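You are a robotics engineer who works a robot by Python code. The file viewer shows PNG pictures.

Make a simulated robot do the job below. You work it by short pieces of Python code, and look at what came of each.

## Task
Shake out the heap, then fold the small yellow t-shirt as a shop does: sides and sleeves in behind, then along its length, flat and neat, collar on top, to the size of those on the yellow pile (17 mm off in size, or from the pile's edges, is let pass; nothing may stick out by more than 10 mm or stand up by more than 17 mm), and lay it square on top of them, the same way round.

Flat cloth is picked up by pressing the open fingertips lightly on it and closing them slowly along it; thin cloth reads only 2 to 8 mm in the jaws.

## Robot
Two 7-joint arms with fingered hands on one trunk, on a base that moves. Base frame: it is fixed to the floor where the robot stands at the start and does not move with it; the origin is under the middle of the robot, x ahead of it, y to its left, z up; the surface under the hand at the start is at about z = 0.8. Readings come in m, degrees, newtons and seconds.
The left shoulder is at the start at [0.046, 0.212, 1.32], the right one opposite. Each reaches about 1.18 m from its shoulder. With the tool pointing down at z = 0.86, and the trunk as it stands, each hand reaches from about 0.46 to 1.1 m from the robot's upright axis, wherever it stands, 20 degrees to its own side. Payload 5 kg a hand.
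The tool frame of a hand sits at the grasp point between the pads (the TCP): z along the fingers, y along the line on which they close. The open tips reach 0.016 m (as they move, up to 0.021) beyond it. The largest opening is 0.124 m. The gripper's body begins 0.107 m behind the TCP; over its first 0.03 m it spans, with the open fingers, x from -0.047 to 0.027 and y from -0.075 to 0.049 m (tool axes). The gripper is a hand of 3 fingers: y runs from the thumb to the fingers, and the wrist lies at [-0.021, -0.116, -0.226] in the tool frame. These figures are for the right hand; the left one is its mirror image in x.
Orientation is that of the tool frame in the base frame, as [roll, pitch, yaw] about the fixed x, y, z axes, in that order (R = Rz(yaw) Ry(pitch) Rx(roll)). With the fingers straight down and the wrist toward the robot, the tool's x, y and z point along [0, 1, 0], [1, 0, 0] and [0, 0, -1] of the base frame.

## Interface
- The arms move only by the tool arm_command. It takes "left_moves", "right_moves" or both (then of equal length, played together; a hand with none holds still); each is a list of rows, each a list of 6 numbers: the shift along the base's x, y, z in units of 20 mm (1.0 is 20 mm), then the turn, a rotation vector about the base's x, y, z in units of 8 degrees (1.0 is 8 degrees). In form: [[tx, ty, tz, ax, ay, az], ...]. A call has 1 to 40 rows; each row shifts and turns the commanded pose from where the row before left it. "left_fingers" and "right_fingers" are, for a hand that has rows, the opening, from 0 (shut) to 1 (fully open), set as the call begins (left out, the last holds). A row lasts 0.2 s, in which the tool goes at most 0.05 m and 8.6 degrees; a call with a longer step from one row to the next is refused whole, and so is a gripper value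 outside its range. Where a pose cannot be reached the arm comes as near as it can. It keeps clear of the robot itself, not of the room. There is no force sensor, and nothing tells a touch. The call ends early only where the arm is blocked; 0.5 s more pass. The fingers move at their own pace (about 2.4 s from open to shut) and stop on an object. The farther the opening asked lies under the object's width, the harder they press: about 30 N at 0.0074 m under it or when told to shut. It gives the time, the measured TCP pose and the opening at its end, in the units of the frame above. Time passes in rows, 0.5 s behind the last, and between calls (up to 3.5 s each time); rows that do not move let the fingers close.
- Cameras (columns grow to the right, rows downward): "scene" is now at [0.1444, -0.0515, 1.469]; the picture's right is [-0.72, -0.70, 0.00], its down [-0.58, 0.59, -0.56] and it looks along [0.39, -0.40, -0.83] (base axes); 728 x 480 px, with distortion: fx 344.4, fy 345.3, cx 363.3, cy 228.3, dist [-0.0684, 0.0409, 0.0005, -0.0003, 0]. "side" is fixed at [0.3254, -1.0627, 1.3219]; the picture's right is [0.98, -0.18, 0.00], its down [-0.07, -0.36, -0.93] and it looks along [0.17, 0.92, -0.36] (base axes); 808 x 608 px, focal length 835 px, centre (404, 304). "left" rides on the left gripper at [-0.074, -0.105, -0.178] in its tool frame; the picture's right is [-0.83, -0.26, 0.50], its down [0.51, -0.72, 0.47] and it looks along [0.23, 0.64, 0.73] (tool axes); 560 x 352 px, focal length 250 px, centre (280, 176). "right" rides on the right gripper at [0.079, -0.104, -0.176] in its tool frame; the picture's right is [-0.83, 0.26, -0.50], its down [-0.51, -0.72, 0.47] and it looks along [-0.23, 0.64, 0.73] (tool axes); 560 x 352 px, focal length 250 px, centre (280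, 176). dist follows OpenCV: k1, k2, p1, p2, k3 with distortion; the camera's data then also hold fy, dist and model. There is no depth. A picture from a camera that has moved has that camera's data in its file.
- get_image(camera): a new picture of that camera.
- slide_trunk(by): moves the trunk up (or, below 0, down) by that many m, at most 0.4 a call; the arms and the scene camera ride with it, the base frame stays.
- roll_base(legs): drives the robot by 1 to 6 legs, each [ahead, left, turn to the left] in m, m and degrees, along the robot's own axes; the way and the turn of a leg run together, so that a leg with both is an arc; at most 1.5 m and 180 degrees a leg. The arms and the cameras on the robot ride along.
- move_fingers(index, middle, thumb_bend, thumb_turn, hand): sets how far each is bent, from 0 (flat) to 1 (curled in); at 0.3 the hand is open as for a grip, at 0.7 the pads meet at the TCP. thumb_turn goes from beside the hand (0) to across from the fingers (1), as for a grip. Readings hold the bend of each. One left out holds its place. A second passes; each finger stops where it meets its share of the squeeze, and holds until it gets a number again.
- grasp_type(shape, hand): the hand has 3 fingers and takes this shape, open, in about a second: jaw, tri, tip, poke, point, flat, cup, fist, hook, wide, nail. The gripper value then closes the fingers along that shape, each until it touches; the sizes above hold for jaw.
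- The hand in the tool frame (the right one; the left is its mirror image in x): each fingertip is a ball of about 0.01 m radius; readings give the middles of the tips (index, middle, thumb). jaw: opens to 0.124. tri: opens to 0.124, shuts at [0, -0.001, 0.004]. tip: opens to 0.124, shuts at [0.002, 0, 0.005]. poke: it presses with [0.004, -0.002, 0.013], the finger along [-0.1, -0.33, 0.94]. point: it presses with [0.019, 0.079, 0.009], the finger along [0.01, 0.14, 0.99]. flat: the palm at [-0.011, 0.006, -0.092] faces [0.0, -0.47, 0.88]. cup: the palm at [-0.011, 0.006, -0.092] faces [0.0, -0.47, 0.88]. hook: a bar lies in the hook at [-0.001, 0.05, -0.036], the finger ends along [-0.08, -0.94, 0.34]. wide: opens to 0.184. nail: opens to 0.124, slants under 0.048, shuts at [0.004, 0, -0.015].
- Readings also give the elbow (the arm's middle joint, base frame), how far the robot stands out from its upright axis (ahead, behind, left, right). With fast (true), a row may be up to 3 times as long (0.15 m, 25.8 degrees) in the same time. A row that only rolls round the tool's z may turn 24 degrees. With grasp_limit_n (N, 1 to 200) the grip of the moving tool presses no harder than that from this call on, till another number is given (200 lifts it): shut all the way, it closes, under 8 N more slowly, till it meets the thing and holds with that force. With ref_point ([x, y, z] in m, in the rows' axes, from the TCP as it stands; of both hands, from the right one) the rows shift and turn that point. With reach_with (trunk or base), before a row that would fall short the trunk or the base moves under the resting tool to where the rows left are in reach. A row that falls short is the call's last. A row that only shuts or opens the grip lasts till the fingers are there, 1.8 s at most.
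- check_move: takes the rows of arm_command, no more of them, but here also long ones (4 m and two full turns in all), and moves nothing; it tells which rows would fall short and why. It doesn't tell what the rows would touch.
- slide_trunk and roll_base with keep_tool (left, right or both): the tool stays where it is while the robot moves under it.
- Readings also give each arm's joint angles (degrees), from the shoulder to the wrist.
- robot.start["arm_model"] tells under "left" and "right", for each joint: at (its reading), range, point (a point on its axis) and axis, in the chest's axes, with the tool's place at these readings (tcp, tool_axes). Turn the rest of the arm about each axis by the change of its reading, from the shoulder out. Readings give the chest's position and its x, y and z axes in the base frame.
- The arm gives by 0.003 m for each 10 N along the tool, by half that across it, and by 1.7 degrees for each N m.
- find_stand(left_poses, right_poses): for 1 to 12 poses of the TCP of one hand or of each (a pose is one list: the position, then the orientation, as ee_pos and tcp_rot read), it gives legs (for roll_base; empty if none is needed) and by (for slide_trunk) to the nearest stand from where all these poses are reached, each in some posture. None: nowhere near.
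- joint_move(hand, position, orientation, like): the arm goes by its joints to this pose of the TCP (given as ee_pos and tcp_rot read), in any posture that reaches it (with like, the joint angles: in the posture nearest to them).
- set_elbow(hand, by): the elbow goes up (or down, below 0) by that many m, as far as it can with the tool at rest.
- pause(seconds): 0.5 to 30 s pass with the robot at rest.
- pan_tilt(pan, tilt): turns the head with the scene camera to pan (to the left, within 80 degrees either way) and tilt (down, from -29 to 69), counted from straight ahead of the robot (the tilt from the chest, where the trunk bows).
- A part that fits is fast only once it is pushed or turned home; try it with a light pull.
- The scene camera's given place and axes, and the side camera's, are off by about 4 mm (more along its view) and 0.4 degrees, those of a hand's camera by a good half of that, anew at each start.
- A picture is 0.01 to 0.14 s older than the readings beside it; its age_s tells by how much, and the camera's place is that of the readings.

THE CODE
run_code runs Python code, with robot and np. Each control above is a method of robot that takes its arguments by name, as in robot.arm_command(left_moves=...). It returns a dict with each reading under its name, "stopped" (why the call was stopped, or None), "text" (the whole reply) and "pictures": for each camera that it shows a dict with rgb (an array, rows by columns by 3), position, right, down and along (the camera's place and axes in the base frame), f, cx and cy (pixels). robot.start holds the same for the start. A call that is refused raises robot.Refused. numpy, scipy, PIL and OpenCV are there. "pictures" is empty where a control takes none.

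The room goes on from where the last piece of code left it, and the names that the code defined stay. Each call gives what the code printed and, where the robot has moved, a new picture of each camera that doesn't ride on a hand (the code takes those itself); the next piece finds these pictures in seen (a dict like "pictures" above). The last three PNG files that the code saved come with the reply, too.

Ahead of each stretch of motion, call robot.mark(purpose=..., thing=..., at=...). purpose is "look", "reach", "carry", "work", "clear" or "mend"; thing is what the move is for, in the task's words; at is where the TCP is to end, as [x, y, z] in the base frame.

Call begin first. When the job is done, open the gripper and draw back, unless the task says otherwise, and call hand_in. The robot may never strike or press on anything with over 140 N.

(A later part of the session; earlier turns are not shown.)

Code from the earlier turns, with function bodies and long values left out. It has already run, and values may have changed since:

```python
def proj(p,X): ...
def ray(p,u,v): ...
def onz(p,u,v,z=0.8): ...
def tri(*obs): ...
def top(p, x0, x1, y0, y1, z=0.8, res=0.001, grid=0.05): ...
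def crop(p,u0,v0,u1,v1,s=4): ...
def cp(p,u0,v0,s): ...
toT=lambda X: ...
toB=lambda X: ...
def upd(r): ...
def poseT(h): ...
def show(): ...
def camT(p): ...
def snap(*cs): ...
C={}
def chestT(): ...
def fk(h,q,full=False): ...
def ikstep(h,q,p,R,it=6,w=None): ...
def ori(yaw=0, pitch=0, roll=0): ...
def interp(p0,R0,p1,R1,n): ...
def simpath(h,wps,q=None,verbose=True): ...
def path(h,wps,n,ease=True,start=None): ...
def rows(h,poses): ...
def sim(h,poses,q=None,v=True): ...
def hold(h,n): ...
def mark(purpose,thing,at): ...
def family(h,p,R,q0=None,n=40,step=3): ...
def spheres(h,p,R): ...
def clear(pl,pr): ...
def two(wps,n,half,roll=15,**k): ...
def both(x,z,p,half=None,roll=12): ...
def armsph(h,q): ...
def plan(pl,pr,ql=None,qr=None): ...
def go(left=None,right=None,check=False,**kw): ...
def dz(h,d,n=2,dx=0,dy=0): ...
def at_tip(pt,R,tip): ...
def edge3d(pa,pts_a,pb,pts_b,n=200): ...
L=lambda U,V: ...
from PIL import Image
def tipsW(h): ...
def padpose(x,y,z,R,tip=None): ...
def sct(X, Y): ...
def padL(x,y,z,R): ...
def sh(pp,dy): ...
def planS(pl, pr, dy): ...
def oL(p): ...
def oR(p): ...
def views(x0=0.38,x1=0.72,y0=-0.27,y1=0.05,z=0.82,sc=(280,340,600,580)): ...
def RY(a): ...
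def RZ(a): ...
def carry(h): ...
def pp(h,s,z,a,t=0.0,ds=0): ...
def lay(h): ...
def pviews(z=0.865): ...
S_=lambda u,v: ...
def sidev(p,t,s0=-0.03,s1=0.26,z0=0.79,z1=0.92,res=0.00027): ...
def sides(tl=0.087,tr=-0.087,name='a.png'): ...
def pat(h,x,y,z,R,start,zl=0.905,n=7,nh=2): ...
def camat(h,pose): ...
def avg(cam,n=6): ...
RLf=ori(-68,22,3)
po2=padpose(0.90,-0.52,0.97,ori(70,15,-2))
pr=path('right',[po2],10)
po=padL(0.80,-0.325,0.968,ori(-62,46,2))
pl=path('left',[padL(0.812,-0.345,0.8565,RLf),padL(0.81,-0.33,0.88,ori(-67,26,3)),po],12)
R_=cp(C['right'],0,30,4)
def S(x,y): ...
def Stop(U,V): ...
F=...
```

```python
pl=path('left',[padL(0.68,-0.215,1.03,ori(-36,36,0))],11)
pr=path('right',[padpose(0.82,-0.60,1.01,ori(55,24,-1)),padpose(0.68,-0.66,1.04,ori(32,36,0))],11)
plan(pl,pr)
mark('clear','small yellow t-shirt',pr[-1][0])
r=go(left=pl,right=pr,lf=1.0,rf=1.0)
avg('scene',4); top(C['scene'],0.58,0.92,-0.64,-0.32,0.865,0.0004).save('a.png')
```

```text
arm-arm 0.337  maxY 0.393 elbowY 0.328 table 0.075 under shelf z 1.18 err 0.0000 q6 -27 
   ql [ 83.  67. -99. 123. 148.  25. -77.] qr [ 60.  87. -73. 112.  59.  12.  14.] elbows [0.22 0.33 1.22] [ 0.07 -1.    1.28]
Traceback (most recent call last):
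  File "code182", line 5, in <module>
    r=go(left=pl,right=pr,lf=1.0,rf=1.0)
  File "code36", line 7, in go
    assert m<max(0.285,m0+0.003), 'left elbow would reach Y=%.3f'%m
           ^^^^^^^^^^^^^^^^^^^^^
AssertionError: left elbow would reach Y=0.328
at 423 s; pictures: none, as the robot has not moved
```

```python
for x,y,z,yw,pt in [(0.72,-0.30,1.05,-55,52),(0.70,-0.28,1.05,-40,55),(0.74,-0.26,1.05,-45,55),(0.70,-0.25,1.04,-25,58),(0.75,-0.29,1.06,-58,48)]:
    pl=path('left',[padL(x,y,z,ori(yw,pt,0))],11); print(x,y,z,yw,pt); plan(pl,pr)
```

```text
0.72 -0.3 1.05 -55 52
arm-arm 0.331  maxY 0.282 elbowY 0.217 table 0.071 under shelf z 1.18 err 0.0000 q6 -29 
   ql [ 44.  44. -44. 102. 134. -16. -86.] qr [ 60.  87. -73. 112.  59.  12.  14.] elbows [0.2  0.22 1.  ] [ 0.07 -1.    1.28]
0.7 -0.28 1.05 -40 55
arm-arm 0.332  maxY 0.281 elbowY 0.216 table 0.070 under shelf z 1.18 err 0.0000 q6 -28 
   ql [ 34.  44. -40. 111. 131.   3. -89.] qr [ 60.  87. -73. 112.  59.  12.  14.] elbows [0.15 0.22 0.98] [ 0.07 -1.    1.28]
0.74 -0.26 1.05 -45 55
arm-arm 0.333  maxY 0.271 elbowY 0.206 table 0.070 under shelf z 1.18 err 0.0000 q6 -29 
   ql [ 37.  42. -37. 103. 135.  -9. -90.] qr [ 60.  87. -73. 112.  59.  12.  14.] elbows [0.17 0.21 0.98] [ 0.07 -1.    1.28]
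0.7 -0.25 1.04 -25 58
arm-arm 0.333  maxY 0.254 elbowY 0.189 table 0.068 under shelf z 1.18 err 0.0000 q6 -27 
   ql [ 24.  36. -33. 114. 125.  15. -94.] qr [ 60.  87. -73. 112.  59.  12.  14.] elbows [0.09 0.17 0.93] [ 0.07 -1.    1.28]
0.75 -0.29 1.06 -58 48
arm-arm 0.332  maxY 0.295 elbowY 0.230 table 0.073 under shelf z 1.18 err 0.0000 q6 -30 
   ql [ 52.  47. -49.  98. 133. -21. -79.] qr [ 60.  87. -73. 112.  59.  12.  14.] elbows [0.24 0.23 1.04] [ 0.07 -1.    1.28]
at 423 s; pictures: none, as the robot has not moved
```

```python
pl=path('left',[padL(0.71,-0.25,1.04,ori(-30,56,0))],11)
pr=path('right',[padpose(0.83,-0.59,1.01,ori(52,30,-1)),padpose(0.71,-0.64,1.05,ori(25,50,0))],11)
plan(pl,pr)
mark('clear','small yellow t-shirt',pr[-1][0])
r=go(left=pl,right=pr,lf=1.0,rf=1.0)
avg('scene',4); top(C['scene'],0.58,0.92,-0.64,-0.32,0.865,0.0004).save('a.png')
```

```text
arm-arm 0.331  maxY 0.267 elbowY 0.202 table 0.070 under shelf z 1.17 err 0.0000 q6 -27 
   ql [ 29.  41. -37. 113. 129.  12. -91.] qr [ 15.  65. -20. 109.  67.  10.  -9.] elbows [0.12 0.2  0.96] [ 0.05 -0.95  1.11]
left meas-cmd mm [ 1.6  0.3 -0.5] deg [ 0.  -0.1  0.1] tips [[-0.0171, 0.1179, -0.0296], [0.0148, 0.1313, -0.0243], [-0.0513, 0.0697, -0.0578]] bend [0.0, 0.0, 0.32, 0.0]
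right meas-cmd mm [ 0.8  0.7 -0.2] deg [-0.1  0.3  0. ] tips [[0.0157, 0.1195, -0.0304], [-0.0152, 0.1311, -0.0237], [0.0511, 0.0688, -0.0576]] bend [0.0, 0.0, 0.7, 0.0]
t 425.6 stopped None base [-0.1218, -0.2869, -19.8] chest [ 0.0074 -0.3109  1.3258]
left p [ 0.6707 -0.2256  0.921 ] y [ 0.48 -0.28  0.83] z [ 0.72 -0.41 -0.56] gap 0.1191 elbow [0.118 0.197 0.954] q [28.4, 40.8, -36.5, 112.5, 129.0, 11.9, -91.5]
right p [ 0.657  -0.665   0.9369] y [0.59 0.27 0.76] z [ 0.69  0.32 -0.65] gap 0.1191 elbow [ 0.094 -0.98   1.191] q [37.8, 75.9, -51.9, 109.3, 86.9, 22.7, -20.1]
at 426 s; pictures: scene, side, a.png
```

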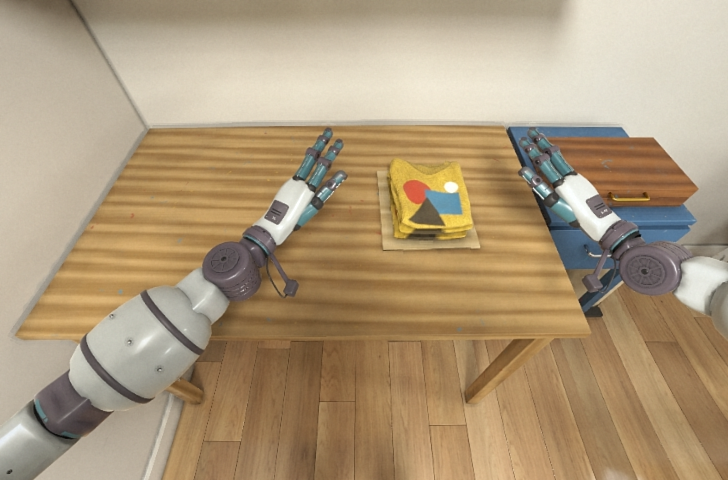

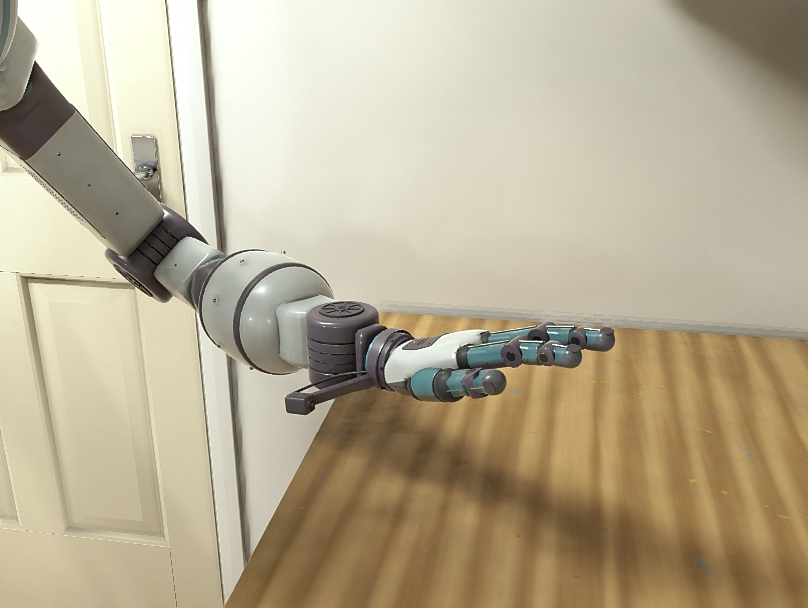

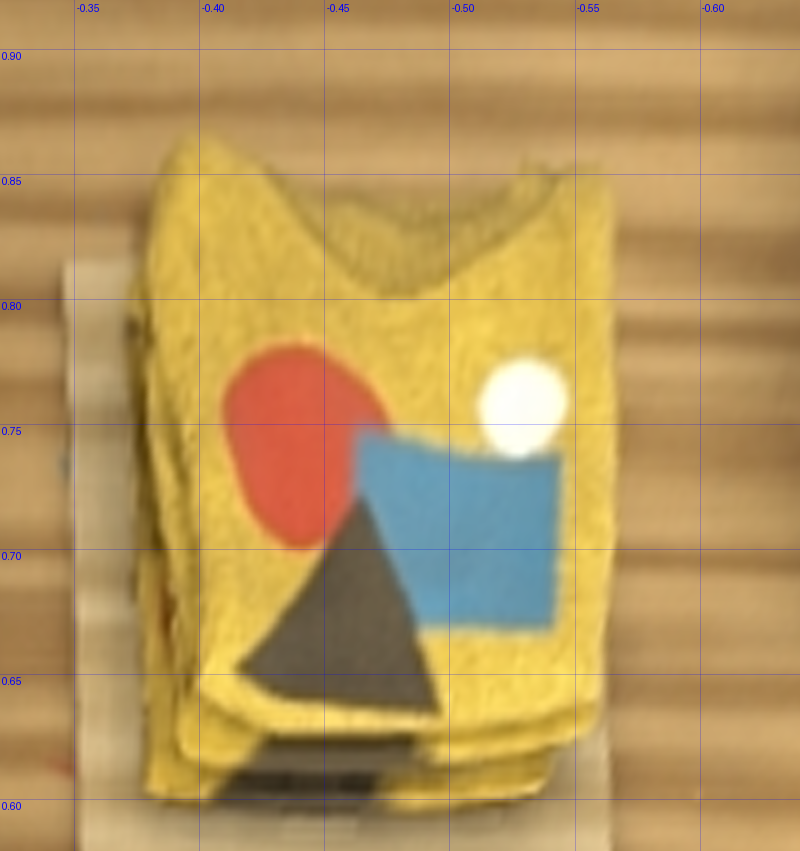

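```python
snap('scene'); show()
Image.fromarray(C['scene']['rgb']).save('a.png')
top(C['scene'],0.58,0.92,-0.64,-0.32,0.865,0.0004).save('b.png')
```

```text
t 425.6 stopped None base [-0.1218, -0.2869, -19.8] chest [ 0.0074 -0.3109  1.3258]
left p [ 0.6707 -0.2256  0.921 ] y [ 0.48 -0.28  0.83] z [ 0.72 -0.41 -0.56] gap 0.1191 elbow [0.118 0.197 0.954] q [28.4, 40.8, -36.5, 112.5, 129.0, 11.9, -91.5]
right p [ 0.657  -0.665   0.9369] y [0.59 0.27 0.76] z [ 0.69  0.32 -0.65] gap 0.1191 elbow [ 0.094 -0.98   1.191] q [37.8, 75.9, -51.9, 109.3, 86.9, 22.7, -20.1]
at 426 s; pictures: a.png, b.png
```

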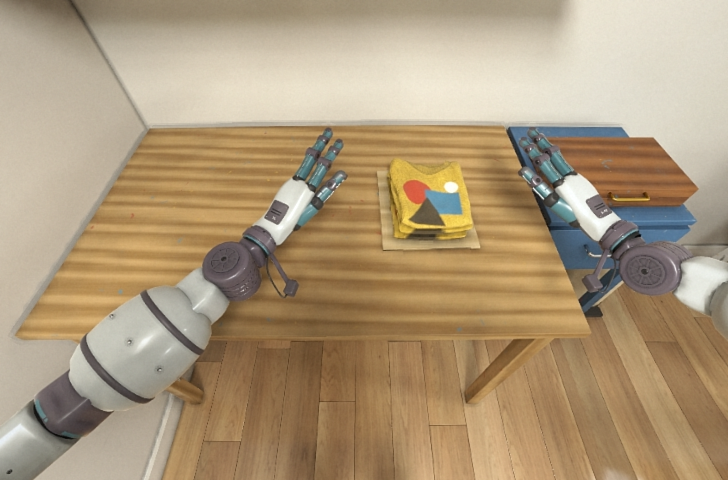

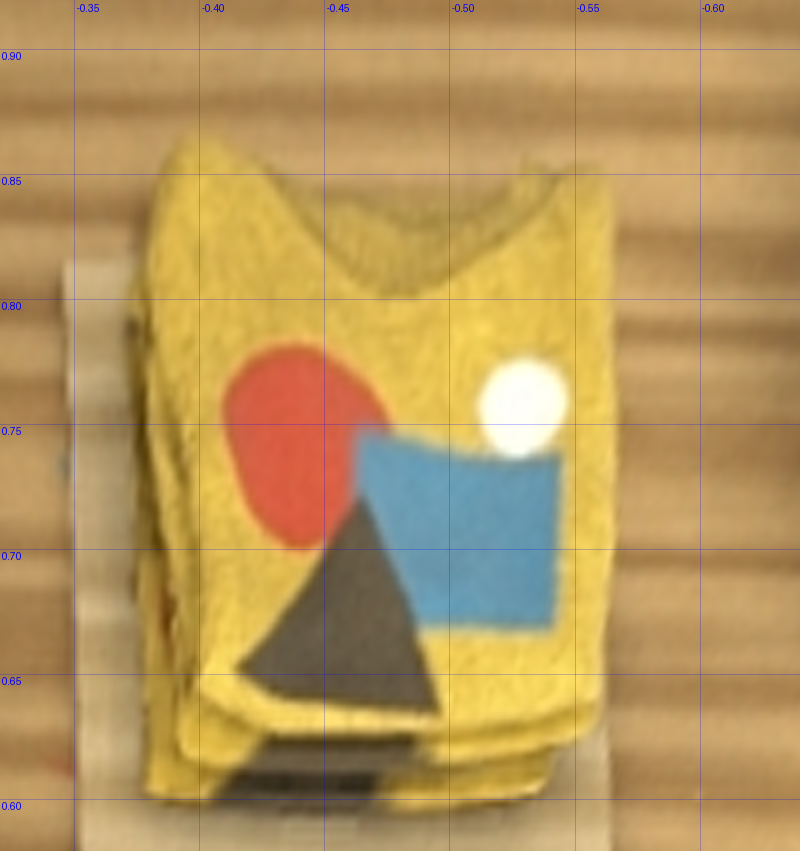

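Request:
hand_in()

```text
Handed in.
```

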